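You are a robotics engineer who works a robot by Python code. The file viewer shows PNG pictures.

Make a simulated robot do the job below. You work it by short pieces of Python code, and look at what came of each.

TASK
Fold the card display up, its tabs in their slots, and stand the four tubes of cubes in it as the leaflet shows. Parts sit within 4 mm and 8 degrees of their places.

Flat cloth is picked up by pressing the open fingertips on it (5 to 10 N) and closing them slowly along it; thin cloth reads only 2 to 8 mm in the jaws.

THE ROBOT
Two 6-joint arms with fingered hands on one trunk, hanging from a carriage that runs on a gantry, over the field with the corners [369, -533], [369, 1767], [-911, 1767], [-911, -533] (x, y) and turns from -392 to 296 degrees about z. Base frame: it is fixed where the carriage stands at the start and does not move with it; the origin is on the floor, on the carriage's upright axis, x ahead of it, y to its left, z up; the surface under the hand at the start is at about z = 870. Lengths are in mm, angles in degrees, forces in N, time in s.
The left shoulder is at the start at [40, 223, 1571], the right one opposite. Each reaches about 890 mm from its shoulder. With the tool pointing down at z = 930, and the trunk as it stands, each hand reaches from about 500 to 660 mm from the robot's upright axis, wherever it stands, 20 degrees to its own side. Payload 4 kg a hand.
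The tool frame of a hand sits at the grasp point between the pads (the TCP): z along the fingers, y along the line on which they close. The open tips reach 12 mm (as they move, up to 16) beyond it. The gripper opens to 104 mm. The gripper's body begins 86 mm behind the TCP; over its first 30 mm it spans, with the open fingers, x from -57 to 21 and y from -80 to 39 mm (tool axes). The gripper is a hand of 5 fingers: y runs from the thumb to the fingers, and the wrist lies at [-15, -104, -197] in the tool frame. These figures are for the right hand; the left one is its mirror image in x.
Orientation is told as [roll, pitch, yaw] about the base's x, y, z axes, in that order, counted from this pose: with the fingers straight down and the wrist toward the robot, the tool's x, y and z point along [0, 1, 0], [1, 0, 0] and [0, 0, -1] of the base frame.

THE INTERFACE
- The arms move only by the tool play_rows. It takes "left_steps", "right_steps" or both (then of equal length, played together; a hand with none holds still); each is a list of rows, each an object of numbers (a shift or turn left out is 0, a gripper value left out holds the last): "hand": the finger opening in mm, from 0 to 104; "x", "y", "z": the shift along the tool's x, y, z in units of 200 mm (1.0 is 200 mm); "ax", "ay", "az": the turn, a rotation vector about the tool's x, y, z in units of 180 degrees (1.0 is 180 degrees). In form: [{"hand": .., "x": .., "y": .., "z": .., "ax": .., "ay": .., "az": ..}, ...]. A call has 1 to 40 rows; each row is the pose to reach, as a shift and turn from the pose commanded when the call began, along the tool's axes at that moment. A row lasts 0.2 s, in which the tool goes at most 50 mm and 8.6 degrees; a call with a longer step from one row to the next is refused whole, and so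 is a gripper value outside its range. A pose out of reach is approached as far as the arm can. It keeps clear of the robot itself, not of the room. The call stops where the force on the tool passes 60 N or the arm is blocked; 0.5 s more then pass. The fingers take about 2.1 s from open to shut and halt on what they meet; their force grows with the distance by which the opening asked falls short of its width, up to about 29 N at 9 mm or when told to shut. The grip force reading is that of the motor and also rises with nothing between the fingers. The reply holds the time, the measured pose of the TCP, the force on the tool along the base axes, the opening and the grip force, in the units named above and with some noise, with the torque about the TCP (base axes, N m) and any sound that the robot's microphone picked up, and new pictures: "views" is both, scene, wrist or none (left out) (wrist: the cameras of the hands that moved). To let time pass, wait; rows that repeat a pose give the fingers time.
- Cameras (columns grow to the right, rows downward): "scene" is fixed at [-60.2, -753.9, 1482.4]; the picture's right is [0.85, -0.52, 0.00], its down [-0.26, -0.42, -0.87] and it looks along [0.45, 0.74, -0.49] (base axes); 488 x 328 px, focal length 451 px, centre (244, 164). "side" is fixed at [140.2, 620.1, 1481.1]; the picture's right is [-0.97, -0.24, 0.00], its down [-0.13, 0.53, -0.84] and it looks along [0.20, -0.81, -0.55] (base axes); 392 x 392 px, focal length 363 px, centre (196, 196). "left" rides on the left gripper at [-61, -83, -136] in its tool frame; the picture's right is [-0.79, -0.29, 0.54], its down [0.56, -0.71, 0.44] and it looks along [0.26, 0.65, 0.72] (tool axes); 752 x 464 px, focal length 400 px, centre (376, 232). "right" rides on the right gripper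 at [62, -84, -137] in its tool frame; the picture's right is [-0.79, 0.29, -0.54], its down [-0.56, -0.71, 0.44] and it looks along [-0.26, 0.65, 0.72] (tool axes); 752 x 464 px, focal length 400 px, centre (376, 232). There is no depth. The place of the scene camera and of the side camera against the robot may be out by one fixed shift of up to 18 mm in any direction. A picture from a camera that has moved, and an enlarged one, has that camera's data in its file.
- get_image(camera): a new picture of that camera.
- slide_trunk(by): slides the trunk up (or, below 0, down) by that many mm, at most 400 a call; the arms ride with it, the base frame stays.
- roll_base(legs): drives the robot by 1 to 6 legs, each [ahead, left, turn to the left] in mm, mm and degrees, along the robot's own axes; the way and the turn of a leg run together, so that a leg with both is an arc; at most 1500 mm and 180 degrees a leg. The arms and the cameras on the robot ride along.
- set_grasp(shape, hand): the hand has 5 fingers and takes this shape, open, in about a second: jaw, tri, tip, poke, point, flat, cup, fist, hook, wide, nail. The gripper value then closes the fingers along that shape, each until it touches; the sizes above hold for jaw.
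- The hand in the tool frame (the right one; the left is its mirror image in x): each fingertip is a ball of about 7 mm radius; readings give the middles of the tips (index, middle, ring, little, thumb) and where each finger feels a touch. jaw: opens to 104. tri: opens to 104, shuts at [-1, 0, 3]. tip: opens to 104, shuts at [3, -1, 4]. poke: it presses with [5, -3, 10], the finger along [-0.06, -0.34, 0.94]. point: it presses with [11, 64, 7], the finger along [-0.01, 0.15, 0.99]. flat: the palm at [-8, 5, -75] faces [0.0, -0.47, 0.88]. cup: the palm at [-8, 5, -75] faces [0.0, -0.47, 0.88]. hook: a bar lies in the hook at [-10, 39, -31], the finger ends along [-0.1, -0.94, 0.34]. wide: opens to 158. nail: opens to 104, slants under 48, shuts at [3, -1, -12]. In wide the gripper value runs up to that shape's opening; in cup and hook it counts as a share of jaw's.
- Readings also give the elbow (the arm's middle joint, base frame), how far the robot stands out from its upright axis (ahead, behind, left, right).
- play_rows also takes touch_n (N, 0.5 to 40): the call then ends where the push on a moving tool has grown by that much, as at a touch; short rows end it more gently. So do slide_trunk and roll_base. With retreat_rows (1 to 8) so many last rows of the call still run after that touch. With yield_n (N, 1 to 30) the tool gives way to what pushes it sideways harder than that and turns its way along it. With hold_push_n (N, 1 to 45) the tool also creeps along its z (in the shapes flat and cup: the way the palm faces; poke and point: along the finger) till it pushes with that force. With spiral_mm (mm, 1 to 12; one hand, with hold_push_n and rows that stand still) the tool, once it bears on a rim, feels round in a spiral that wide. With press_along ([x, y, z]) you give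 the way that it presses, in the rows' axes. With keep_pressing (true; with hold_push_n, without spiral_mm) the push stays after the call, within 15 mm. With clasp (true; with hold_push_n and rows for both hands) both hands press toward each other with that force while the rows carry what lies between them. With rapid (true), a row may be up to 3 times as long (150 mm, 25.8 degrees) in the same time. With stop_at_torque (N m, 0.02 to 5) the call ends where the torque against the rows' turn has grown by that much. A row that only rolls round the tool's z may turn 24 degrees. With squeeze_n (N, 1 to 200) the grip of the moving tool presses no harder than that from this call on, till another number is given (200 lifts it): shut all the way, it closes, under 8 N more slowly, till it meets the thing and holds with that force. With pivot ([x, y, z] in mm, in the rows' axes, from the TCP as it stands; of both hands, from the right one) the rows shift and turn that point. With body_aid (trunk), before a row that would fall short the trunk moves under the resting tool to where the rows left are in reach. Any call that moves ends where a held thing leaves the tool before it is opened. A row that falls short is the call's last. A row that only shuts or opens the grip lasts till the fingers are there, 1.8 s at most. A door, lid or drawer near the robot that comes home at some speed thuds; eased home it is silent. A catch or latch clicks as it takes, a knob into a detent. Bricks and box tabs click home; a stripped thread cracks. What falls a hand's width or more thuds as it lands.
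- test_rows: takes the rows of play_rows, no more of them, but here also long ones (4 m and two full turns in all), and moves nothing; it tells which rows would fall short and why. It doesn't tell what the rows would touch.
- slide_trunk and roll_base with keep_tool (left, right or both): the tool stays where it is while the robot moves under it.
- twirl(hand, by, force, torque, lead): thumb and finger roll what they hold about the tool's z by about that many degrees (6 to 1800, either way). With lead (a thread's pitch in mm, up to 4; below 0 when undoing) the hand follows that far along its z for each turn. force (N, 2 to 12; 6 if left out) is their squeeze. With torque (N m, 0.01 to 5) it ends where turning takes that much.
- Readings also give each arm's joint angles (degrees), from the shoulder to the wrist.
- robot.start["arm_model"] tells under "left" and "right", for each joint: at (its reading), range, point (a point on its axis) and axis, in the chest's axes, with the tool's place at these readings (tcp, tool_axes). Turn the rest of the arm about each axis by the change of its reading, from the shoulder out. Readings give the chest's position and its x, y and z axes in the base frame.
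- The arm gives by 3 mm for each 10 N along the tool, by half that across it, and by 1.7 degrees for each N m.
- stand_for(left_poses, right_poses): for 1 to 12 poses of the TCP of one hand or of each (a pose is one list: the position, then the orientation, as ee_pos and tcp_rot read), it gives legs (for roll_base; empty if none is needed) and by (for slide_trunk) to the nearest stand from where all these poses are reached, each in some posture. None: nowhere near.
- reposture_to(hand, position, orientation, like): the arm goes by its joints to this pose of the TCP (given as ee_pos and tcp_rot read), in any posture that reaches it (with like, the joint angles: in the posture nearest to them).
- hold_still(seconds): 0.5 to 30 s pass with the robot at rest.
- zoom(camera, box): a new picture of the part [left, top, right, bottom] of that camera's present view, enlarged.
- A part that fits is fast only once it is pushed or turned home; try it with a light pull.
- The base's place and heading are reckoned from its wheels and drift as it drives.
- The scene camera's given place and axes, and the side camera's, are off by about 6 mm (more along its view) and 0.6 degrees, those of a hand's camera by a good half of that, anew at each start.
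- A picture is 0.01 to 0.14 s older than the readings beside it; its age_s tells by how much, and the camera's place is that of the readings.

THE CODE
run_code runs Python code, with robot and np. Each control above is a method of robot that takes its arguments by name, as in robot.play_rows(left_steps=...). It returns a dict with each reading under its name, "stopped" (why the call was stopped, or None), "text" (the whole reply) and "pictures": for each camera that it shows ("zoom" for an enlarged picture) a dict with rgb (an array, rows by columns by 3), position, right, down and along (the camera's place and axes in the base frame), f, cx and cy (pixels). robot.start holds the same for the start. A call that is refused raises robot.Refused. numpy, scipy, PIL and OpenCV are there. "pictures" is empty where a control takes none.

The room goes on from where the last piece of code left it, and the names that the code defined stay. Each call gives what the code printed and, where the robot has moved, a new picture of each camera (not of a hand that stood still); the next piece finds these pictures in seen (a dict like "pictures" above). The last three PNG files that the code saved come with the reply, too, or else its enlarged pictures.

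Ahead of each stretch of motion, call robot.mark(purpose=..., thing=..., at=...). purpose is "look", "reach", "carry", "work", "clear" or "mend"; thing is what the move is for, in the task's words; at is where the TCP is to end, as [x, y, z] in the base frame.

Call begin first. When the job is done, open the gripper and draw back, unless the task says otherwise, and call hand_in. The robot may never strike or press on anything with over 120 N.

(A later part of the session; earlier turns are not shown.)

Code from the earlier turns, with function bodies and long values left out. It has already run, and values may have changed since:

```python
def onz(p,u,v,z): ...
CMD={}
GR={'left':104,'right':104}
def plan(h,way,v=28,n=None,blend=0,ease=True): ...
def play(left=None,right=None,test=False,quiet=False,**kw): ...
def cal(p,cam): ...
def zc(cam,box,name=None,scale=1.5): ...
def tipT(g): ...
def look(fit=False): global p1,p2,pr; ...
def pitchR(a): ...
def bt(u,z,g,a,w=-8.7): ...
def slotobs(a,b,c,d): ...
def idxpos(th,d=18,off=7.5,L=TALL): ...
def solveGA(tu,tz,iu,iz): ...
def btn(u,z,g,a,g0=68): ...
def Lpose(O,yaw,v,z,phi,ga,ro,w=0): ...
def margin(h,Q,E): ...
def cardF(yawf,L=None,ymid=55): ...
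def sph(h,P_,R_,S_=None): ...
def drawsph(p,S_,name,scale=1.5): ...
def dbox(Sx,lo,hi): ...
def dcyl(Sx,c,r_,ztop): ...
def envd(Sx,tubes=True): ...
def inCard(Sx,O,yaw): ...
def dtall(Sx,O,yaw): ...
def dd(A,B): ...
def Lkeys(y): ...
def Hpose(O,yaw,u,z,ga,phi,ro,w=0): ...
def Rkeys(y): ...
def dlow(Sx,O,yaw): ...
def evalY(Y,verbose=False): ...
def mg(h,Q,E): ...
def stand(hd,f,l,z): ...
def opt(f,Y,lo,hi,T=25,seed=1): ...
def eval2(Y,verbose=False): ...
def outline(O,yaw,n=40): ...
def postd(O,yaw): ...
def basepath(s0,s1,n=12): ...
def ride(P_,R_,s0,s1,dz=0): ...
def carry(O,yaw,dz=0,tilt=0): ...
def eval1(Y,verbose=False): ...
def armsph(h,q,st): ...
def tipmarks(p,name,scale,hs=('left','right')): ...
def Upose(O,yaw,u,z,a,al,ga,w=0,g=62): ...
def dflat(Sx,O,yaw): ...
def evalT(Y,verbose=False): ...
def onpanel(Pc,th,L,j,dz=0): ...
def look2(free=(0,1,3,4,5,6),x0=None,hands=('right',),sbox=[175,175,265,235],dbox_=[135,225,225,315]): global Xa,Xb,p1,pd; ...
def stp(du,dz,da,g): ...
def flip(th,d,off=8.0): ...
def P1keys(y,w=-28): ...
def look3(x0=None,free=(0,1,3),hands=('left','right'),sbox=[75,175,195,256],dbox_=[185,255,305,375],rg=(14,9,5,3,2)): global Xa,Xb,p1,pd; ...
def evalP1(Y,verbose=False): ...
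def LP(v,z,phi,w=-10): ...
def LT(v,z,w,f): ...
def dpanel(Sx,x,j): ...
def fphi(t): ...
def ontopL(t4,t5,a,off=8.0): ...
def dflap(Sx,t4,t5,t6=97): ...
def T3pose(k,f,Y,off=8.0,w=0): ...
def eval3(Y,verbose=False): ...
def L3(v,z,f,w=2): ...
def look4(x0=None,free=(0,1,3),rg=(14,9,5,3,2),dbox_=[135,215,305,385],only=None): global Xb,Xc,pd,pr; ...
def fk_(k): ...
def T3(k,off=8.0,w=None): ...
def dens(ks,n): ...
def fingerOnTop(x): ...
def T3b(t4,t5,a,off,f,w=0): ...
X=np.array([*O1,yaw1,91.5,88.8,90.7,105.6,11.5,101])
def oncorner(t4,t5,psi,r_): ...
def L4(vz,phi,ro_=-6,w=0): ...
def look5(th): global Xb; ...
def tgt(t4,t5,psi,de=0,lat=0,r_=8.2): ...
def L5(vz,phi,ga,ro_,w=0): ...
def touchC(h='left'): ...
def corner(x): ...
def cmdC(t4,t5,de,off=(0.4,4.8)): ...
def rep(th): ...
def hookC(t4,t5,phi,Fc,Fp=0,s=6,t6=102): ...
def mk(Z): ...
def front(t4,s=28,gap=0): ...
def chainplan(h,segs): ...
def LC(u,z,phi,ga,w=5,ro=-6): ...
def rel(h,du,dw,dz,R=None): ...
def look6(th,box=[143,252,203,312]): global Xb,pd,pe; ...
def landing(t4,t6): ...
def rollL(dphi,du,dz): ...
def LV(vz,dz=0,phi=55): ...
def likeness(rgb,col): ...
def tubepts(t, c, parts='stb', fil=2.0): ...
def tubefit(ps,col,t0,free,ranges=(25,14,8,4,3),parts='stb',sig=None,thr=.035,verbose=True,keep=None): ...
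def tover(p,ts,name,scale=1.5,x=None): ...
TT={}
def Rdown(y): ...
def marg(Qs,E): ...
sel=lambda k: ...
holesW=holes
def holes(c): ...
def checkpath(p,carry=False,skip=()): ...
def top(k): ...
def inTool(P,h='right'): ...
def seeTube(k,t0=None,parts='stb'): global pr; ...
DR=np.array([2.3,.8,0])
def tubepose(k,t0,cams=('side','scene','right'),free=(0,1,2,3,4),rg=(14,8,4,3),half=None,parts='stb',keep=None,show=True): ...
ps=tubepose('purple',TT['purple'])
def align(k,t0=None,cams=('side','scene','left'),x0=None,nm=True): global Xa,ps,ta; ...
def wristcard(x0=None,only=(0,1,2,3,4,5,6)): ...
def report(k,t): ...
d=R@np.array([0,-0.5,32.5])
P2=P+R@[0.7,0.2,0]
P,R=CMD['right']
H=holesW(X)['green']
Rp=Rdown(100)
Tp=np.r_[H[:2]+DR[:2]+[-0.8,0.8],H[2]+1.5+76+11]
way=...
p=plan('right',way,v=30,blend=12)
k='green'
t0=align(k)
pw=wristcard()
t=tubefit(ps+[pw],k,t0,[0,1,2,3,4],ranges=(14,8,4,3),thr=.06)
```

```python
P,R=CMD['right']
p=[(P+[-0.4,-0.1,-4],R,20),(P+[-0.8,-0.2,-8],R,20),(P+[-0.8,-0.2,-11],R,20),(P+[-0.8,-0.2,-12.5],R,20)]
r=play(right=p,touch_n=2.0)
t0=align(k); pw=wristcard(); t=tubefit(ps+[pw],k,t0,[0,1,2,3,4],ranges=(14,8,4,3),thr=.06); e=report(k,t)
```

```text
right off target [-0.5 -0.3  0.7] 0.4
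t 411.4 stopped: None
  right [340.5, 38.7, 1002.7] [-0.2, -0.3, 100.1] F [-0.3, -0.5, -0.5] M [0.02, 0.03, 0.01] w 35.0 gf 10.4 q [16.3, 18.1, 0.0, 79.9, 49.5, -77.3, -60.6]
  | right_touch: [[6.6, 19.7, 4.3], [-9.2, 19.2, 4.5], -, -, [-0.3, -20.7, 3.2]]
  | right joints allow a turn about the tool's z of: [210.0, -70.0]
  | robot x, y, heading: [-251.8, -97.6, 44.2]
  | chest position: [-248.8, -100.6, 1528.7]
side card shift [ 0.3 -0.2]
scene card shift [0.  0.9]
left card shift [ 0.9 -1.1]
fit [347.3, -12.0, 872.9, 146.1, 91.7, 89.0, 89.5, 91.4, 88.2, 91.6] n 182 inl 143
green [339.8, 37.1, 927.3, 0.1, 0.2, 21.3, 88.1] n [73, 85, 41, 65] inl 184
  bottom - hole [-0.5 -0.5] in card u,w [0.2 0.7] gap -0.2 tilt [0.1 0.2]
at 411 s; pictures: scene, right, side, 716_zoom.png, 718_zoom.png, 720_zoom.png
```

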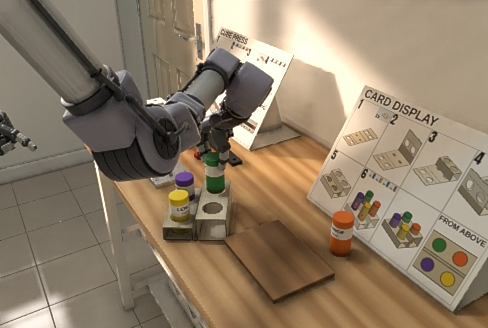

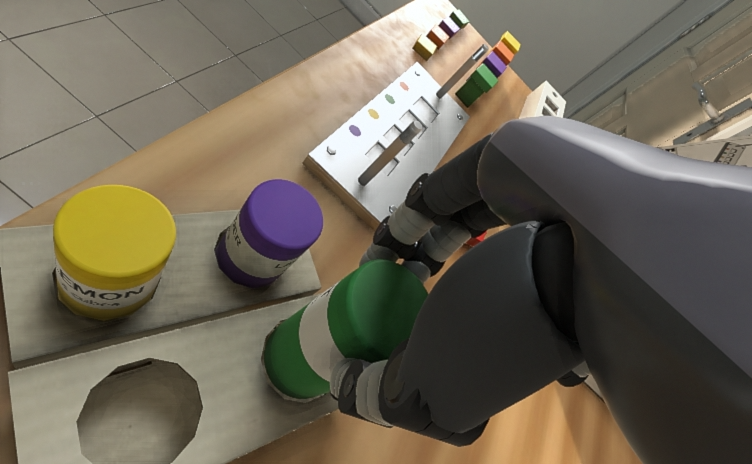

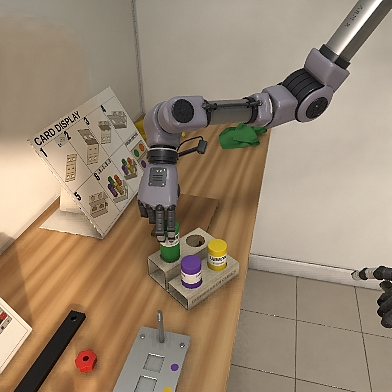

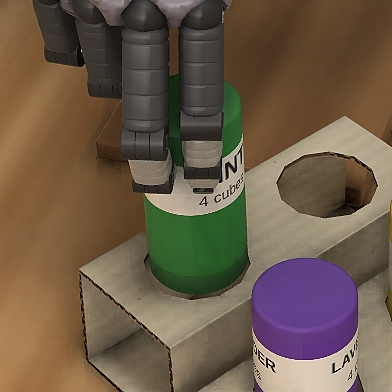

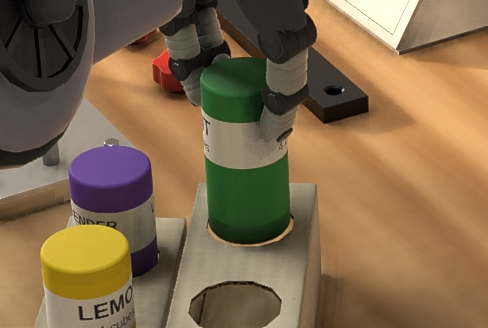

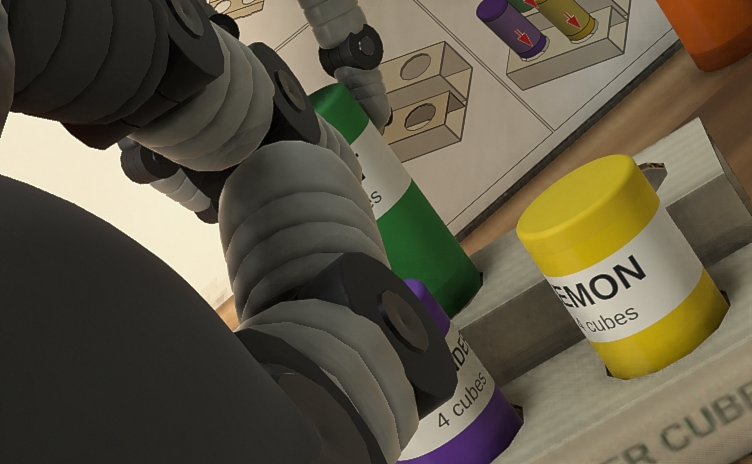

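```python
P,R=CMD['right']
zs=[3,6,10,14.5,19,23.5,28,32.5,37,41.5,46,49.5,52,54,55.5,57]
p=[(P+[0.0,0.1*min(z/10,1),-z],R,20) for z in zs]
r=play(right=p,touch_n=2.5)
t0=align(k); t=tubefit(ps,k,t0,[0,1,2,3,4],ranges=(8,4,3),thr=.06); e=report(k,t)
```

```text
right off target [ 0.3 -0.3  2.3] 0.4
t 415.0 stopped: stopped in row 16 (right hand): the force on the tool changed by as much as was asked; the commanded pose now lies on the row's line, as far along as the tool got
  right [341.3, 38.8, 947.3] [-0.2, -0.3, 100.1] F [0.1, 0.0, 0.8] M [-0.01, 0.03, -0.03] w 35.0 gf 10.0 q [18.8, 15.9, 0.0, 67.2, 49.5, -70.7, -68.8]
  | right_touch: [[5.4, 19.4, 3.1], [-8.8, 19.0, 3.9], -, -, [0.1, -20.7, 2.7]]
  | right joints allow a turn about the tool's z of: [180.0, -40.0]
  | robot x, y, heading: [-251.8, -97.6, 44.2]
  | chest position: [-248.7, -100.5, 1528.7]
  | stopped in row 16 (right hand): the force on the tool changed by as much as was asked; the commanded pose now lies on the row's line, as far along as the tool got
side card shift [ 0.3 -0. ]
scene card shift [-0.4  0.3]
left card shift [ 1.1 -1.1]
green [335.4, 42.3, 873.4, 3.8, -2.9, 21.3, 88.1] n [37, 44, 17] inl 59
  bottom - hole [-4.9  4.7] in card u,w [ 6.7 -1.2] gap -54.1 tilt [ 3.8 -2.9]
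at 415 s; pictures: scene, right, side, 725_zoom.png, 727_zoom.png, 729_zoom.png
```

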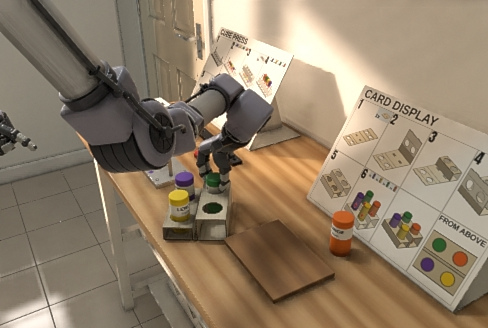

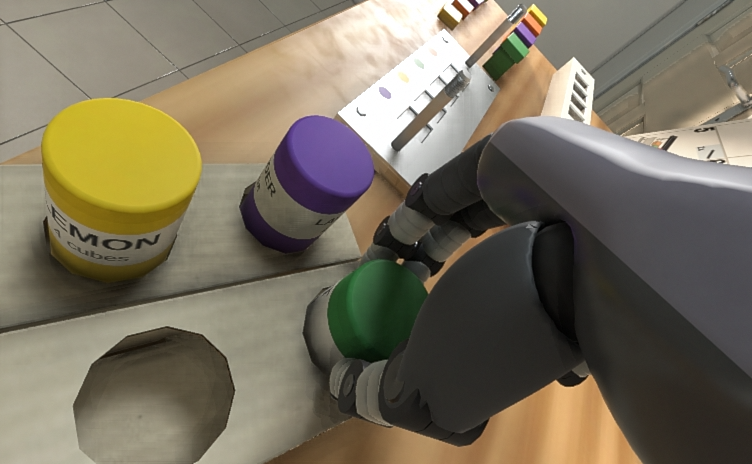

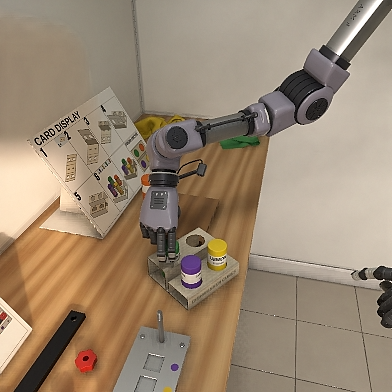

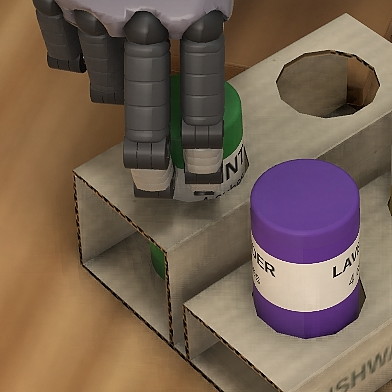

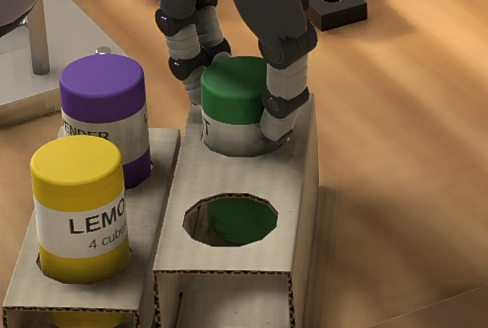

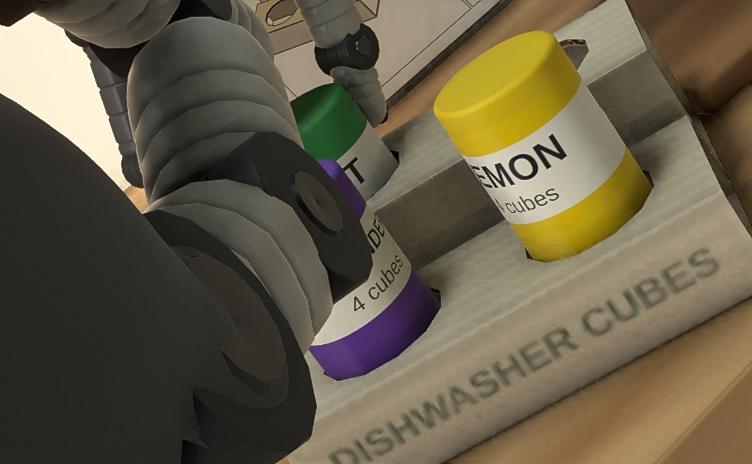

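```python
P,R=CMD['right']
k='orange'
pp=tubepose(k,TT[k],cams=('scene',),half=70);tt=tubefit(pp,k,TT[k].copy(),[0,1],ranges=(10,6,4,3))
G=np.r_[TT[k][:2],top(k)-15]+DR-np.array([0.5,-1,-3])
H=holesW(X)['orange'];Rp=Rdown(95)
Tp=np.r_[H[:2]+DR[:2]+[-1,0.5],H[2]+1.5+75+11]
for yw in (50,60,70,80,90):
    Ry=Rdown(yw)
    segs=[([(P+[0,0,44],R,62)],dict(v=22)),([(P+[20,-35,52],R,66),(G+[-18,35,50],Ry,72),(G+[0,0,42],Ry,72)],dict(v=30,blend=12)),([(G,Ry,72)],dict(v=14)),
      ([(G+[0,0,36],Ry,20),(np.r_[G[:2]+[-50,40],1015],Ry,20),(np.r_[Tp[:2]+[45,-55],1026],Rp,20),(Tp+[2,-3,10],Rp,20),(Tp,Rp,20)],dict(v=30,blend=12))]
    p=chainplan('right',segs);print(yw,end=' ');Q=checkpath(p)
    if yw in(70,): print(np.c_[np.array([q[0] for q in p]),Q].round())
# leaflet corners
ps_=cal(robot.get_image(camera='scene')['pictures']['scene'],'scene');pd_=cal(robot.get_image(camera='side')['pictures']['side'],'side')
def tri2(a,b):
    A=[];B=[]
    for p,u in ((ps_,a),(pd_,b)):
        d=p['along']+p['right']*(u[0]-p['cx'])/p['f']+p['down']*(u[1]-p['cy'])/p['f'];d/=np.linalg.norm(d);M=np.eye(3)-np.outer(d,d);A.append(M);B.append(M@p['position'])
    return np.linalg.lstsq(np.vstack(A),np.concatenate(B),rcond=None)[0]
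print('top far corner',tri2((365,86),(27,141)).round(),'bottom',tri2((307,200),(103,238)).round())
print('bottom other',onz(pd_,(160,166),870).round(), onz(ps_,(474,309),870).round())
```

```text
orange [485.4, -229.1, 870.4, 0.0, 0.0, 21.3, 88.1] n [90] inl 87
50 rows 39 joint margins [ 57.  27.  44.  96.  39. 104.] ik err 0.1 max step 9.5 end q [  1.  25.  99.  53. -74. -49.]
60 rows 37 joint margins [ 59.  27.  44.  88.  39. 104.] ik err 0.1 max step 10.4 end q [  1.  25.  99.  53. -74. -49.]
70 rows 35 joint margins [62. 27. 34. 84. 39. 94.] ik err 0.2 max step 14.0 end q [  1.  25.  99.  53. -74. -49.]
[[ 341.   39.  954.   18.   16.   69.   49.  -72.  -68.    0.    2.]
 [ 341.   39.  970.   18.   17.   73.   49.  -74.  -65.    0.    4.]
 [ 341.   39.  986.   17.   17.   77.   49.  -76.  -63.    0.    4.]
 [ 341.   39.  991.   17.   17.   78.   49.  -76.  -62.    0.    1.]
 [ 345.   33.  993.   17.   18.   78.   50.  -76.  -62.    0.    1.]
 [ 353.   18.  996.   16.   21.   78.   52.  -76.  -63.    0.    2.]
 [ 367.   -7.  999.   15.   24.   78.   56.  -75.  -62.    0.    4.]
 [ 381.  -32.  999.   13.   28.   78.   59.  -72.  -60.    0.    4.]
 [ 395.  -57.  998.   12.   31.   78.   61.  -69.  -58.    0.    3.]
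 [ 409.  -83.  998.   10.   34.   77.   64.  -67.  -57.    0.    3.]
 [ 423. -108.  997.    9.   37.   76.   67.  -64.  -55.    0.    3.]
 [ 437. -133.  997.    8.   40.   74.   69.  -61.  -54.    0.    3.]
 [ 451. -158.  997.    7.   43.   71.   72.  -58.  -54.    0.    3.]
 [ 465. -183.  996.    7.   45.   68.   74.  -56.  -54.    0.    3.]
 [ 477. -208.  992.    9.   46.   62.   78.  -56.  -58.    0.    6.]
 [ 485. -222.  989.   11.   46.   57.   80.  -57.  -63.    0.    5.]
 [ 487. -227.  988.   12.   47.   55.   80.  -57.  -64.    0.    2.]
 [ 487. -227.  984.   13.   46.   54.   80.  -57.  -65.    0.    1.]
 [ 487. -227.  974.   15.   45.   50.   80.  -57.  -68.    0.    4.]
 [ 487. -227.  958.   19.   43.   44.   79.  -57.  -73.    0.    7.]
 [ 487. -227.  949.   22.   42.   38.   79.  -57.  -77.    0.    6.]
 [ 487. -227.  946.   23.   42.   36.   79.  -57.  -78.    0.    2.]
 [ 487. -227.  953.   20.   42.   41.   79.  -57.  -75.    0.    5.]
 [ 487. -227.  972.   15.   45.   50.   80.  -57.  -68.    0.    9.]
 [ 472. -215.  992.    7.   47.   64.   79.  -55.  -58.    0.   14.]
 [ 451. -198. 1006.   -0.   49.   75.   77.  -53.  -48.    0.   12.]
 [ 430. -178. 1016.   -4.   49.   83.   74.  -52.  -43.    0.    8.]
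 [ 409. -155. 1018.   -4.   47.   87.   73.  -55.  -45.    0.    4.]
 [ 389. -131. 1021.   -3.   45.   90.   71.  -59.  -47.    0.    4.]
 [ 369. -108. 1023.   -2.   42.   93.   69.  -64.  -49.    0.    4.]
 [ 348.  -85. 1025.   -0.   38.   95.   66.  -68.  -51.    0.    5.]
 [ 328.  -61. 1025.   -0.   34.   98.   62.  -71.  -50.    0.    5.]
 [ 309.  -38. 1024.    0.   29.  100.   56.  -73.  -48.    0.    5.]
 [ 300.  -26. 1019.    0.   26.  100.   54.  -74.  -48.    0.    3.]
 [ 299.  -24. 1014.    1.   25.   99.   53.  -74.  -49.    0.    1.]]
80 rows 35 joint margins [65. 27.  6. 83. 39. 66.] ik err 1052.5 max step 76.3 end q [  1.  25.  99.  53. -74. -49.]
90 rows 35 joint margins [66. 27. 21. 82. 39. 71.] ik err 40.6 max step 21.6 end q [  1.  25.  99.  53. -74. -49.]
top far corner [ 699.  -42. 1133.] bottom [549. -43. 871.]
Traceback (most recent call last):
  File "code263", line 21, in <module>
    print('bottom other',onz(pd_,(160,166),870).round(), onz(ps_,(474,309),870).round())
                         ~~~^^^^^^^^^^^^^^^^^^^
TypeError: onz() missing 1 required positional argument: 'z'
at 415 s; pictures: 732_zoom.png
```

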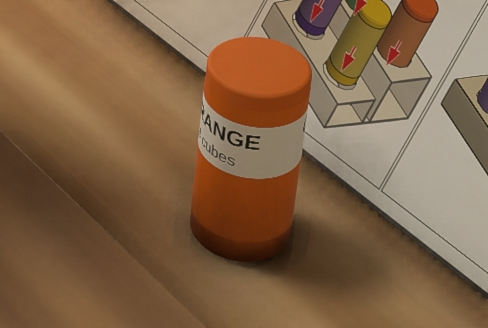

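```python
P,R=CMD['right'];Ry=Rdown(55)
way2=[(P+[18,-32,52],Rdown(95),66),(G+[-18,35,50],Ry,72),(G+[0,0,42],Ry,72),(G+[0,0,34],Ry,72)]
p=chainplan('right',[([(P+[0,0,44],R,62)],dict(v=22)),(way2,dict(v=30,blend=10)),([(G,Ry,72)],dict(v=14))])
rt=play(right=p,test=True)
if 'every row is in reach' in rt['text']:
    robot.mark(purpose='clear',thing='green tube',at=(P+[0,0,44]).round().tolist())
    r=play(right=[(P,R,60),(P+[0,0,6],R,60),(P+[0,0,24],R,60),(P+[0,0,44],R,60)])
    robot.mark(purpose='reach',thing='orange tube',at=G.round().tolist())
    p=plan('right',way2,v=30,blend=10)
    r=play(right=p+[p[-1]])
    t,t3=seeTube('orange',np.r_[TT['orange'][:3]+DR,TT['orange'][3:]])
```

```text
every row is in reach
right fingertips at the last pose, as now bent (base frame): [[495.0, -203.0, 943.0], [509.0, -213.0, 943.0], [507.0, -246.0, 1013.0], [519.0, -257.0, 1017.0], [472.0, -248.0, 944.0]]
right off target [-0.6  1.9  0.1] 0.1
t 417.3 stopped: None
  right [340.7, 40.7, 991.4] [-0.3, -0.3, 100.1] F [-0.7, 0.4, -0.7] M [-0.04, -0.02, 0.01] w 60.3 gf 0.1 q [16.8, 17.5, 0.0, 77.6, 49.2, -76.1, -62.1]
  | right joints allow a turn about the tool's z of: [200.0, -60.0]
  | robot x, y, heading: [-251.8, -97.6, 44.2]
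  | chest position: [-248.7, -100.5, 1528.7]
right off target [-0.8  1.5  1.4] 0.5
t 420.3 stopped: None
  right [486.5, -225.5, 981.3] [0.2, 0.1, 55.4] F [0.6, -1.2, 0.2] M [-0.02, -0.03, 0.01] w 72.0 gf 0.0 q [4.6, 46.1, 0.0, 64.3, 71.8, -46.5, -41.7]
  | right joints allow a turn about the tool's z of: [150.0, -30.0]
  | robot x, y, heading: [-251.8, -97.6, 44.2]
  | chest position: [-248.6, -100.6, 1528.7]
orange [488.7, -229.8, 870.4, 0.0, 0.0, 21.3, 88.1] n [97] inl 73
orange [488.6, -229.9, 870.7, 0.0, 0.0, 21.3, 88.1] n [97] inl 72
tool [ -4.7  -2.1 110.9] [ -4.6  -2.2 110.6]
at 420 s; pictures: scene, right, side, r.png
```

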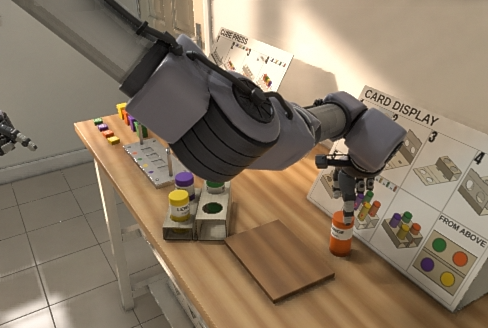

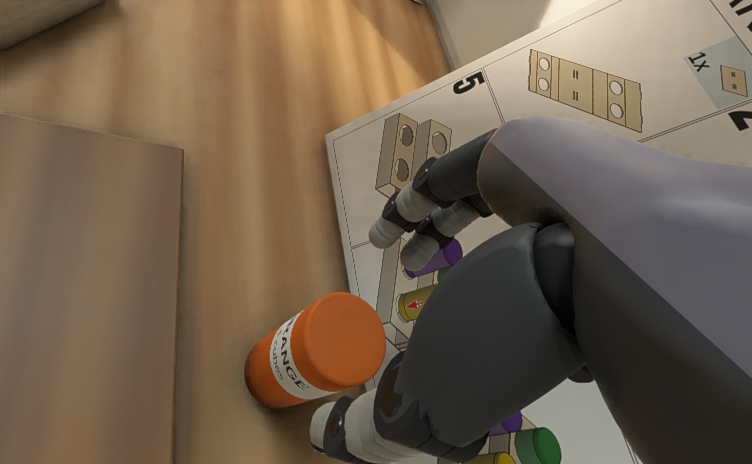

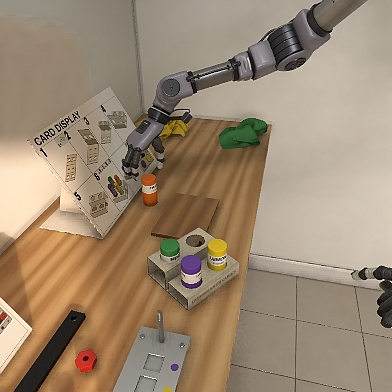

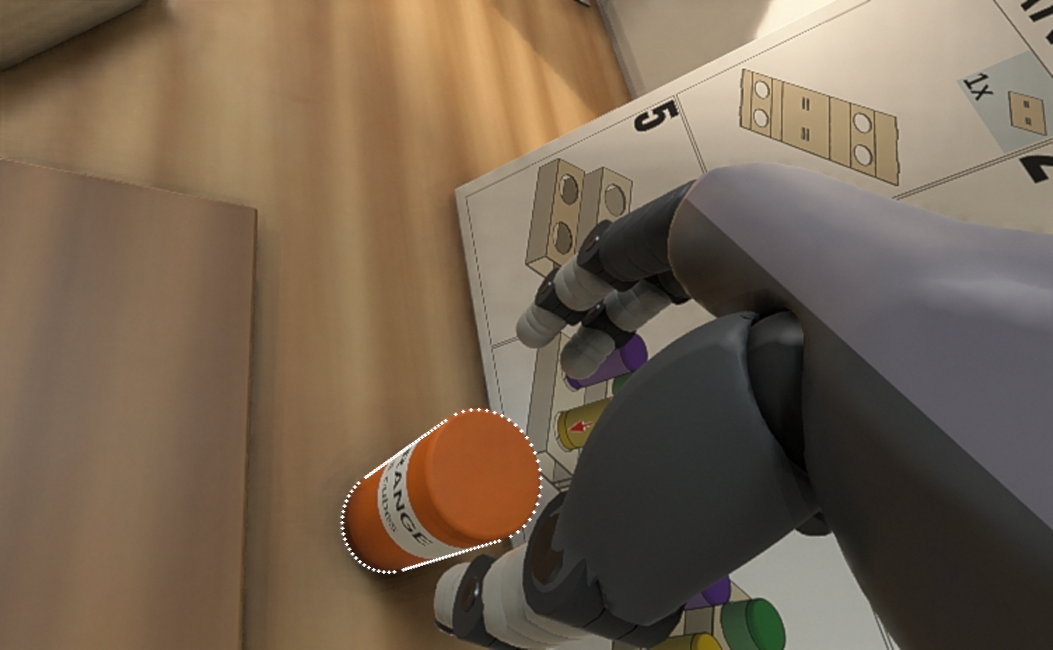

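```python
def toolOf(raw):
    Ct=np.array([[-0.79,0.29,-0.54],[-0.56,-0.71,0.44],[-0.26,0.65,0.72]]).T
    U,_,Vt=np.linalg.svd(Ct);Ct=U@Vt
    Cw=np.array([raw['right'],raw['down'],raw['along']]).T;R_=Cw@Ct.T
    return np.array(raw['position'])-R_@[62,-84,-137],R_
for i in range(3):
    rr=robot.get_image(camera='right');raw=rr['pictures']['right'];P_,R_=toolOf(raw)
    pr=cal(raw,'right');t=tubefit([pr],'orange',t,[0,1],ranges=(8,4,3),verbose=False)
    print([kk for kk in rr.keys()][:8],P_.round(1),t[:3].round(1),(R_.T@(t[:3]-P_)).round(1))
```

```text
['stopped', 'text', 'taken', 'pictures'] [ 488.5 -227.1  982.5] [ 488.7 -229.8  870.4] [ -1.5  -1.7 112.1]
['stopped', 'text', 'taken', 'pictures'] [ 488.5 -227.1  982.5] [ 488.8 -229.8  870.4] [ -1.6  -1.6 112.1]
['stopped', 'text', 'taken', 'pictures'] [ 488.5 -227.1  982.5] [ 488.7 -229.8  870.4] [ -1.6  -1.7 112.1]
at 420 s; pictures: none, as the robot has not moved
```

```python
def seeT(k,t):
    global pr
    raw=robot.get_image(camera='right')['pictures']['right'];P_,R_=toolOf(raw);pr=cal(raw,'right')
    t=tubefit([pr],k,t,[0,1],ranges=(12,8,4,3),verbose=False);t3=tubefit([pr],k,t,[0,1,2],ranges=(4,3),verbose=False)
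    print('tcp',P_.round(1),'tool',(R_.T@(t[:3]-P_)).round(1),(R_.T@(t3[:3]-P_)).round(1));return t
P,R=CMD['right']
d=R@np.array([-0.4,-0.4,36])
p=plan('right',[(P+d*.5,R,72),(P+d,R,62)],v=12)
r=play(right=p+[p[-1]],touch_n=4)
t=seeT('orange',t)
```

```text
right off target [0.2 0.3 1.4] 0.2
t 422.3 stopped: None
  right [487.6, -227.2, 945.3] [0.0, 0.2, 54.9] F [0.5, -0.8, 0.4] M [0.02, -0.03, 0.03] w 61.8 gf 0.0 q [10.5, 42.1, 0.0, 53.1, 72.8, -45.5, -51.1]
  | right joints allow a turn about the tool's z of: [130.0, -10.0]
  | robot x, y, heading: [-251.8, -97.6, 44.2]
  | chest position: [-248.7, -100.5, 1528.7]
tcp [ 488.3 -226.9  946.3] tool [-0.6 -1.7 76. ] [-0.6 -1.7 75.9]
at 422 s; pictures: scene, right, side
```

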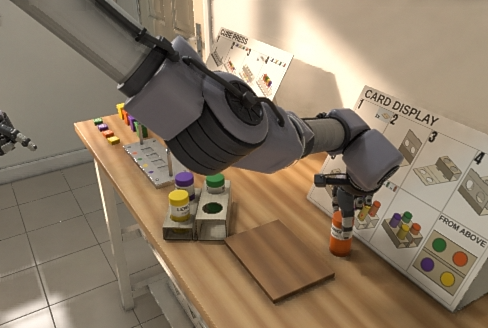

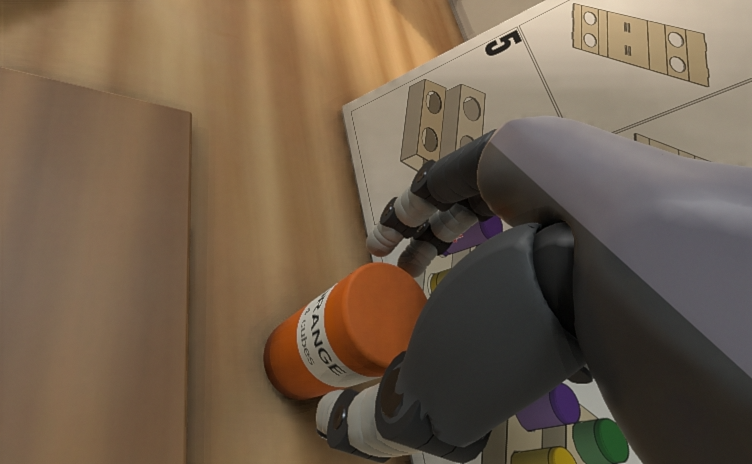

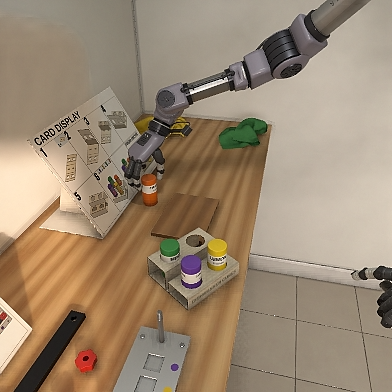

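```python
P,R=CMD['right']
r=play(right=[(P,R,54),(P,R,20),(P,R,20),(P,R,20)],squeeze_n=10)
t=seeT('orange',t)
P,R=CMD['right']
H=holesW(X)['orange'];Rp=Rdown(95)
Tp=np.r_[H[:2]+DR[:2]+[-1.2,0.6],H[2]+1.5+76+10]
way=[(P+[0,0,34],R,20),(np.r_[P[:2]+[-50,45],1012],Rdown(64),20),(np.r_[Tp[:2]+[45,-58],1028],Rdown(91),20),(Tp+[2,-3,10],Rp,20),(Tp,Rp,20)]
p=plan('right',way,v=28,blend=12)
Q=checkpath(p);print(np.c_[np.array([q[0] for q in p]),Q].round())
rt=play(right=p,test=True)
```

```text
right off target [ 0.1 -0.4  1.6] 0.3
t 424.6 stopped: None
  right [487.5, -227.9, 945.5] [0.0, 0.3, 54.9] F [0.1, -0.5, -0.1] M [0.01, 0.02, 0.02] w 35.6 gf 10.3 q [10.6, 42.0, 0.0, 52.8, 72.9, -45.4, -51.3]
  | left_mean force: [0.03, -0.03, -0.01]
  | right_mean force: [-0.02, -0.01, 0.0]
  | right_touch: [[6.0, 19.8, 4.2], [-7.7, 18.8, 4.2], -, -, [-0.2, -21.1, 2.5]]
  | right joints allow a turn about the tool's z of: [130.0, -10.0]
  | robot x, y, heading: [-251.8, -97.6, 44.2]
  | chest position: [-248.7, -100.5, 1528.7]
tcp [ 487.4 -226.8  945.9] tool [-0.1 -0.1 75.6] [ 0.6 -1.6 71.9]
rows 14 joint margins [ 61.  36.  44.  92.  41. 123.] ik err 0.1 max step 8.5 end q [  1.  25.  99.  53. -74. -49.]
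[[ 487. -228.  950.    9.   43.   55.   72.  -46.  -49.    0.    2.]
 [ 487. -227.  968.    7.   44.   61.   72.  -46.  -45.    0.    6.]
 [ 475. -217.  986.    2.   46.   69.   71.  -47.  -39.    0.    9.]
 [ 456. -200.  999.   -2.   47.   77.   70.  -47.  -36.    0.    8.]
 [ 438. -182. 1011.   -5.   48.   83.   69.  -48.  -34.    0.    6.]
 [ 418. -162. 1015.   -5.   47.   87.   68.  -51.  -36.    0.    4.]
 [ 399. -142. 1019.   -5.   46.   90.   68.  -54.  -39.    0.    3.]
 [ 380. -121. 1022.   -4.   44.   93.   67.  -58.  -42.    0.    4.]
 [ 361. -101. 1025.   -3.   41.   95.   66.  -63.  -44.    0.    4.]
 [ 342.  -80. 1027.   -2.   38.   97.   64.  -67.  -47.    0.    5.]
 [ 324.  -58. 1026.   -1.   33.   99.   60.  -70.  -47.    0.    4.]
 [ 308.  -36. 1024.   -0.   29.  100.   56.  -73.  -47.    0.    5.]
 [ 300.  -26. 1019.    0.   26.  100.   53.  -74.  -48.    0.    3.]
 [ 299.  -24. 1014.    1.   25.   99.   53.  -74.  -49.    0.    1.]]
every row is in reach
right fingertips at the last pose, as now bent (base frame): [[288.0, 0.0, 1011.0], [306.0, 0.0, 1011.0], [326.0, -29.0, 1079.0], [341.0, -30.0, 1083.0], [301.0, -50.0, 1012.0]]
at 425 s; pictures: scene, right, side
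```

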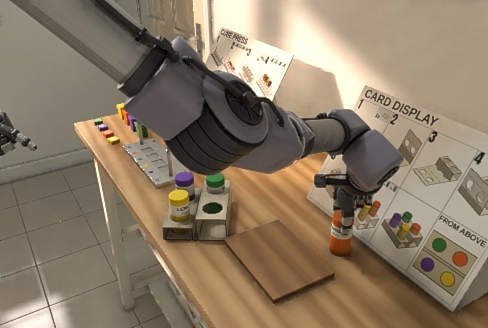

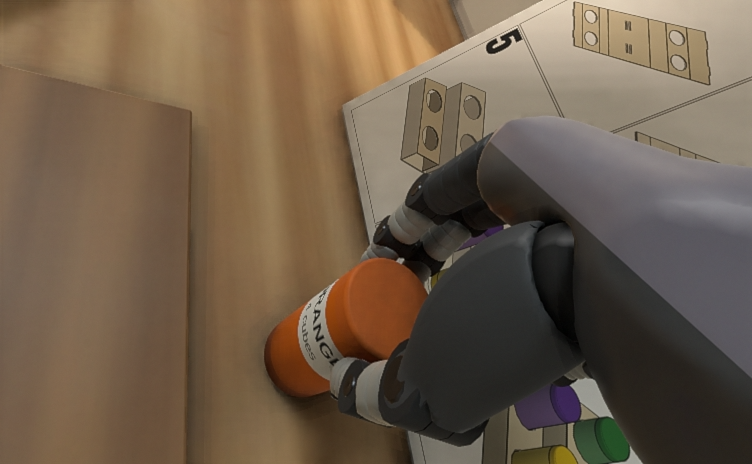

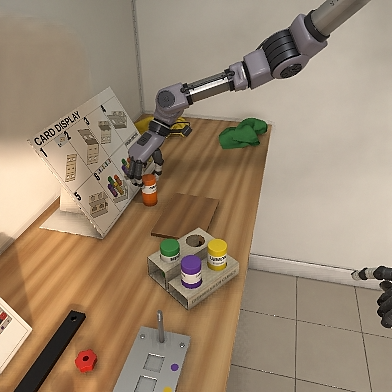

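```python
robot.mark(purpose='carry',thing='orange tube',at=[round(Tp[0]),round(Tp[1]),948])
r=play(right=p+[p[-1]])
k='orange'
t0=align(k); pw=wristcard(); t=tubefit(ps+[pw],k,t0,[0,1,2,3,4],ranges=(14,8,4,3),thr=.06); e=report(k,t)
tover(pw,[t],'r.png',1.4)
```

```text
right off target [-0.4  0.2  2.1] 0.0
t 427.7 stopped: None
  right [298.3, -24.1, 1015.6] [0.0, 0.0, 95.0] F [0.0, 0.5, -1.8] M [-0.01, -0.03, 0.0] w 35.3 gf 9.9 q [0.4, 25.7, 0.0, 99.3, 53.1, -73.4, -48.6]
  | right_touch: [[6.0, 20.0, 4.0], [-8.1, 19.7, 3.9], -, -, [0.8, -21.7, 2.6]]
  | right joints allow a turn about the tool's z of: [180.0, -60.0]
  | robot x, y, heading: [-251.8, -97.6, 44.2]
  | chest position: [-248.7, -100.6, 1528.7]
side card shift [ 0.  -0.3]
scene card shift [-0.4  0.2]
left card shift [ 0.6 -1. ]
fit [348.9, -13.6, 876.8, 145.9, 91.7, 89.0, 89.5, 91.4, 88.2, 91.6] n 288 inl 242
orange [297.8, -25.1, 939.4, -0.6, -0.0, 21.3, 88.1] n [68, 72, 61, 66] inl 220
  bottom - hole [0.1 0.6] in card u,w [ 0.2 -0.6] gap 11.8 tilt [-0.6 -0. ]
at 428 s; pictures: scene, right, side, r.png
```

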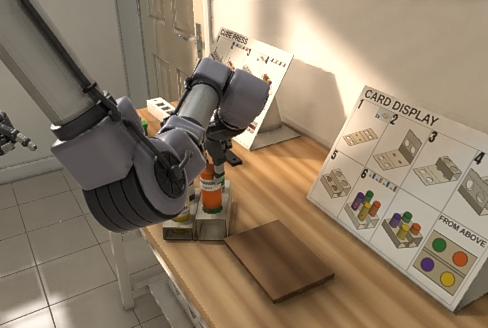

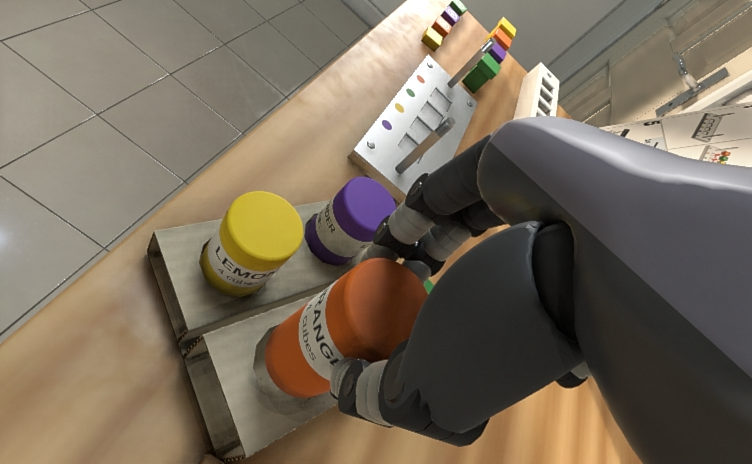

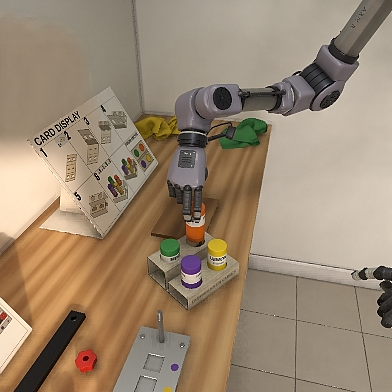

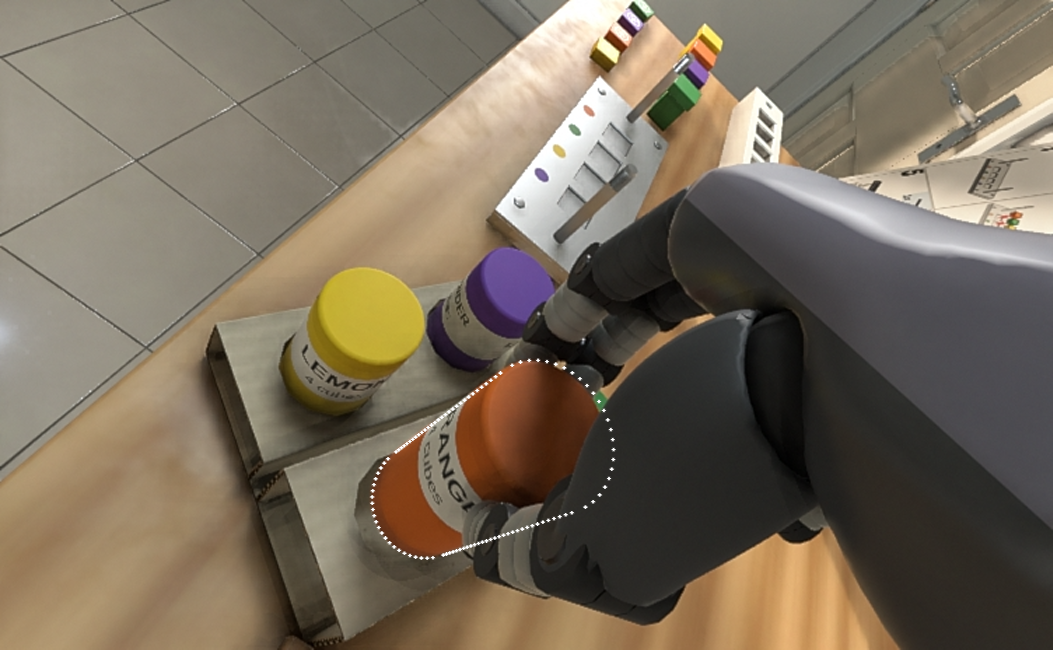

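```python
P,R=CMD['right']
p=[(P+[-0.1,-0.1,-4],R,20),(P+[-0.1,-0.2,-8],R,20),(P+[-0.1,-0.2,-11],R,20),(P+[-0.1,-0.2,-12.5],R,20)]
r=play(right=p,touch_n=2.0)
t0=align(k); pw=wristcard(); t=tubefit(ps+[pw],k,t0,[0,1,2,3,4],ranges=(14,8,4,3),thr=.06); e=report(k,t)
t_=tubefit(ps,k,t0,[0,1,2,3,4],ranges=(14,8,4,3),thr=.06); e=report(k,t_)
```

```text
right off target [-0.3 -1.5  1.8] 0.0
t 429.0 stopped: None
  right [298.3, -26.0, 1002.8] [0.0, 0.0, 95.0] F [0.3, -0.2, -1.6] M [0.0, 0.01, 0.0] w 35.3 gf 9.9 q [0.5, 24.9, 0.0, 97.3, 52.8, -72.3, -50.3]
  | right_touch: [[5.7, 19.3, 4.6], [-7.4, 19.8, 4.2], -, -, [-0.3, -20.8, 3.2]]
  | right joints allow a turn about the tool's z of: [190.0, -70.0]
  | robot x, y, heading: [-251.8, -97.6, 44.2]
  | chest position: [-248.7, -100.5, 1528.7]
side card shift [-0.2 -0.2]
scene card shift [-0.5  0.2]
left card shift [ 1.  -1.1]
fit [348.9, -12.5, 874.1, 145.9, 91.7, 89.0, 89.5, 91.4, 88.2, 91.6] n 278 inl 224
orange [297.9, -25.7, 927.7, -0.7, -0.1, 21.3, 88.1] n [68, 80, 58, 66] inl 219
  bottom - hole [0.2 0. ] in card u,w [-0.2 -0.1] gap 0.2 tilt [-0.7 -0.1]
orange [297.9, -25.9, 927.7, -0.7, 0.1, 21.3, 88.1] n [69, 80, 58] inl 163
  bottom - hole [ 0.3 -0.2] in card u,w [-0.4 -0. ] gap 0.2 tilt [-0.7  0.1]
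at 429 s; pictures: scene, right, side, 761_zoom.png, 763_zoom.png, 765_zoom.png
```

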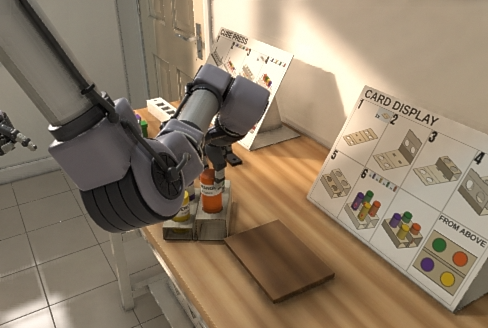

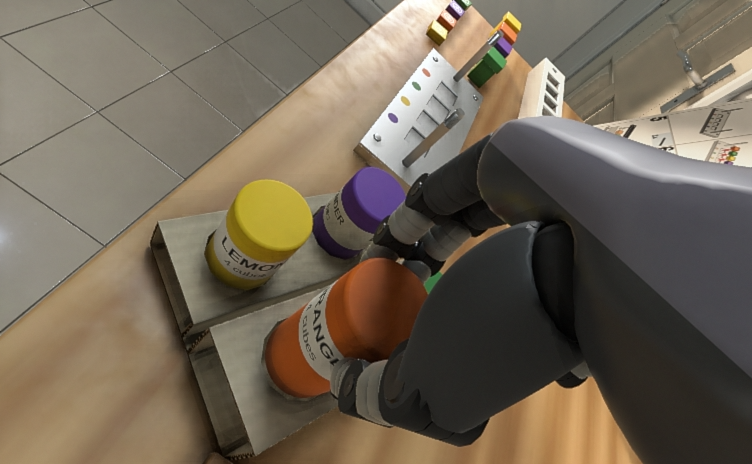

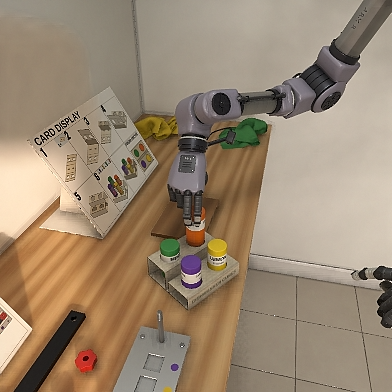

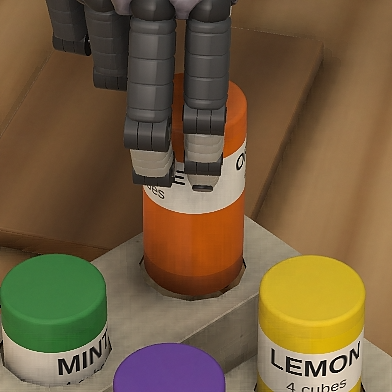

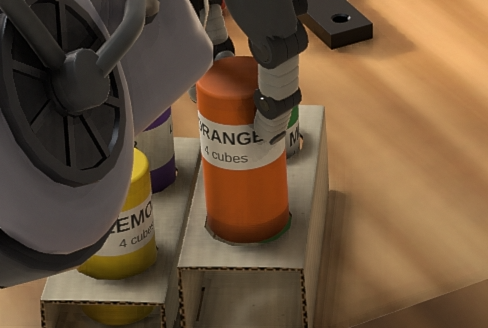

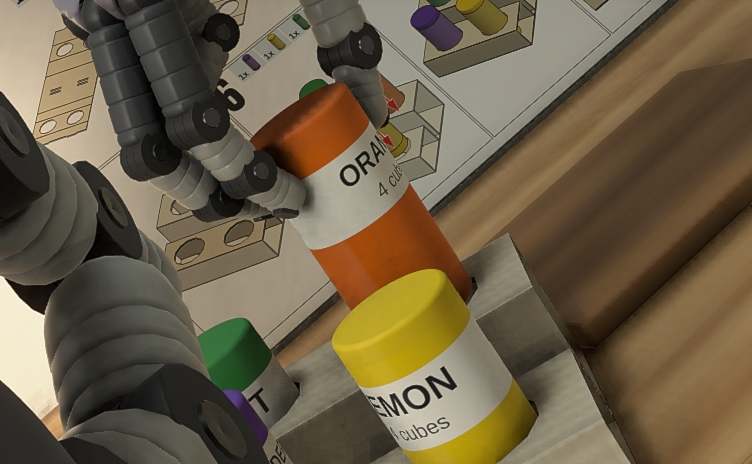

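```python
P,R=CMD['right']
zs=[3,6,10,14.5,19,23.5,28,32.5,37,41.5,46,49.5,52,54,55.5,57]
p=[(P+[-0.1,0.1*min(z/10,1),-z],R,20) for z in zs]
r=play(right=p,touch_n=2.5)
t0=align(k)
```

```text
right off target [0.7 0.9 5.1] 0.0
t 432.9 stopped: stopped in row 16 (right hand): the force on the tool changed by as much as was asked; the commanded pose now lies on the row's line, as far along as the tool got
  right [299.2, -23.5, 949.1] [0.0, 0.0, 95.0] F [1.4, -0.4, 0.7] M [-0.02, -0.03, 0.02] w 35.5 gf 9.7 q [2.4, 21.2, 0.0, 86.4, 52.0, -67.5, -58.5]
  | right_touch: [[4.7, 20.7, 4.6], [-8.0, 19.6, 3.2], -, -, [-0.1, -21.2, 2.3]]
  | right joints allow a turn about the tool's z of: [220.0, -110.0]
  | robot x, y, heading: [-251.8, -97.6, 44.2]
  | chest position: [-248.6, -100.5, 1528.7]
  | stopped in row 16 (right hand): the force on the tool changed by as much as was asked; the commanded pose now lies on the row's line, as far along as the tool got
side card shift [-0.1 -0.1]
scene card shift [-0.6  0.2]
left card shift [ 0.8 -1.1]
at 433 s; pictures: scene, right, side, 770_zoom.png, 772_zoom.png, 774_zoom.png
```

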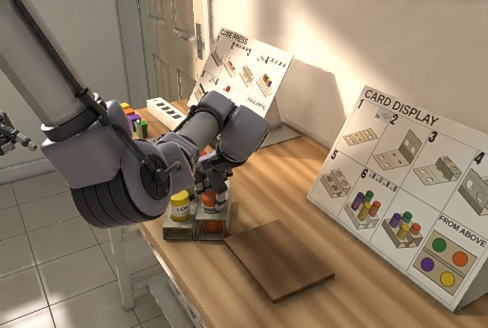

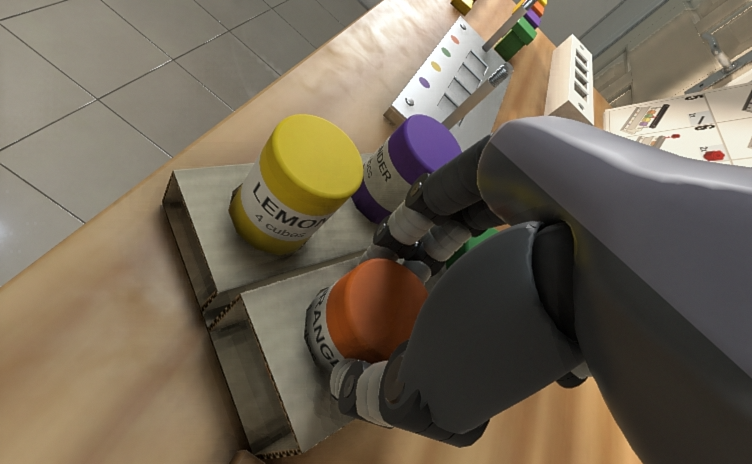

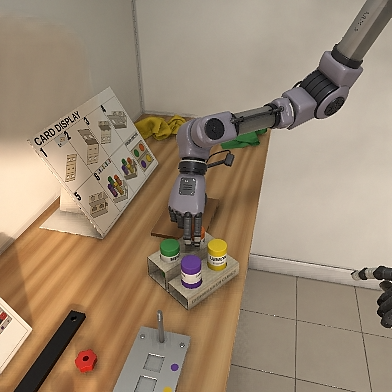

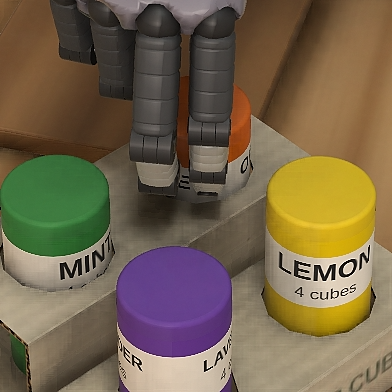

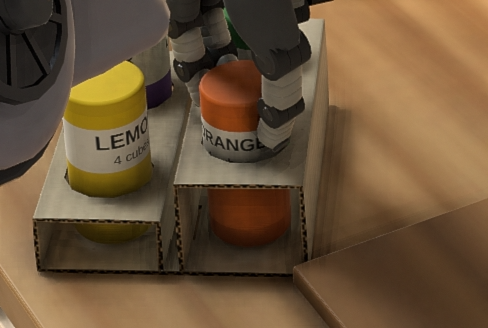

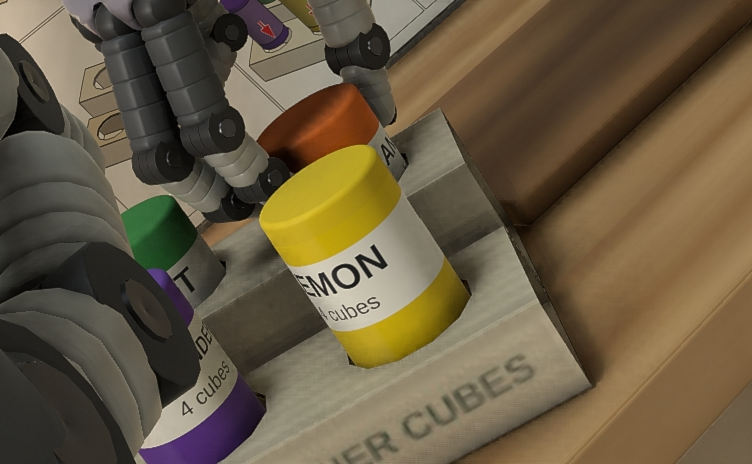

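```python
P,R=CMD['right']
E=np.array([350,-190,1065.]);Re=Rdown(88)
g0=GR['right'];GR['right']=60
p=[(P,R,60)]+plan('right',[(P+[0,0,55],R,60),(P+[10,-40,95],R,68),(E,Re,76)],v=28,blend=14);GR['right']=g0
Q=checkpath(p);print(np.array([q[0] for q in p]).round())
rt=play(right=p,test=True)
if 'every row is in reach' in rt['text']:
    robot.mark(purpose='clear',thing='orange tube',at=E.round().tolist())
    r=play(right=p)
    a=zc('scene',[150,160,260,250]);b=zc('side',[135,220,255,320])
```

```text
rows 12 joint margins [ 40.  32.  38.  70.  43. 114.] ik err 0.2 max step 7.5 end q [-26.  71. 103.  94. -40. -48.]
[[ 299.  -24.  949.]
 [ 299.  -24.  956.]
 [ 299.  -24.  973.]
 [ 300.  -25. 1001.]
 [ 304.  -42. 1023.]
 [ 309.  -63. 1041.]
 [ 317.  -89. 1048.]
 [ 326. -116. 1053.]
 [ 335. -143. 1057.]
 [ 343. -169. 1062.]
 [ 348. -185. 1064.]
 [ 350. -190. 1065.]]
every row is in reach
right fingertips at the last pose, as now bent (base frame): [[342.0, -167.0, 1060.0], [360.0, -167.0, 1061.0], [376.0, -197.0, 1129.0], [392.0, -200.0, 1134.0], [349.0, -217.0, 1061.0]]
right off target [ 2.4  0.4 -1. ] 0.2
t 436.7 stopped: None
  right [352.4, -189.6, 1064.0] [-0.1, -0.2, 88.0] F [0.4, -0.6, -0.2] M [-0.01, 0.01, -0.01] w 75.0 gf 0.1 q [-26.0, 70.4, 0.0, 102.7, 94.2, -39.5, -48.5]
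  | right joints allow a turn about the tool's z of: [10.0, -70.0]
  | robot x, y, heading: [-251.8, -97.6, 44.2]
  | chest position: [-248.7, -100.5, 1528.7]
at 437 s; pictures: scene, right, side, 778_zoom.png, 779_zoom.png
```

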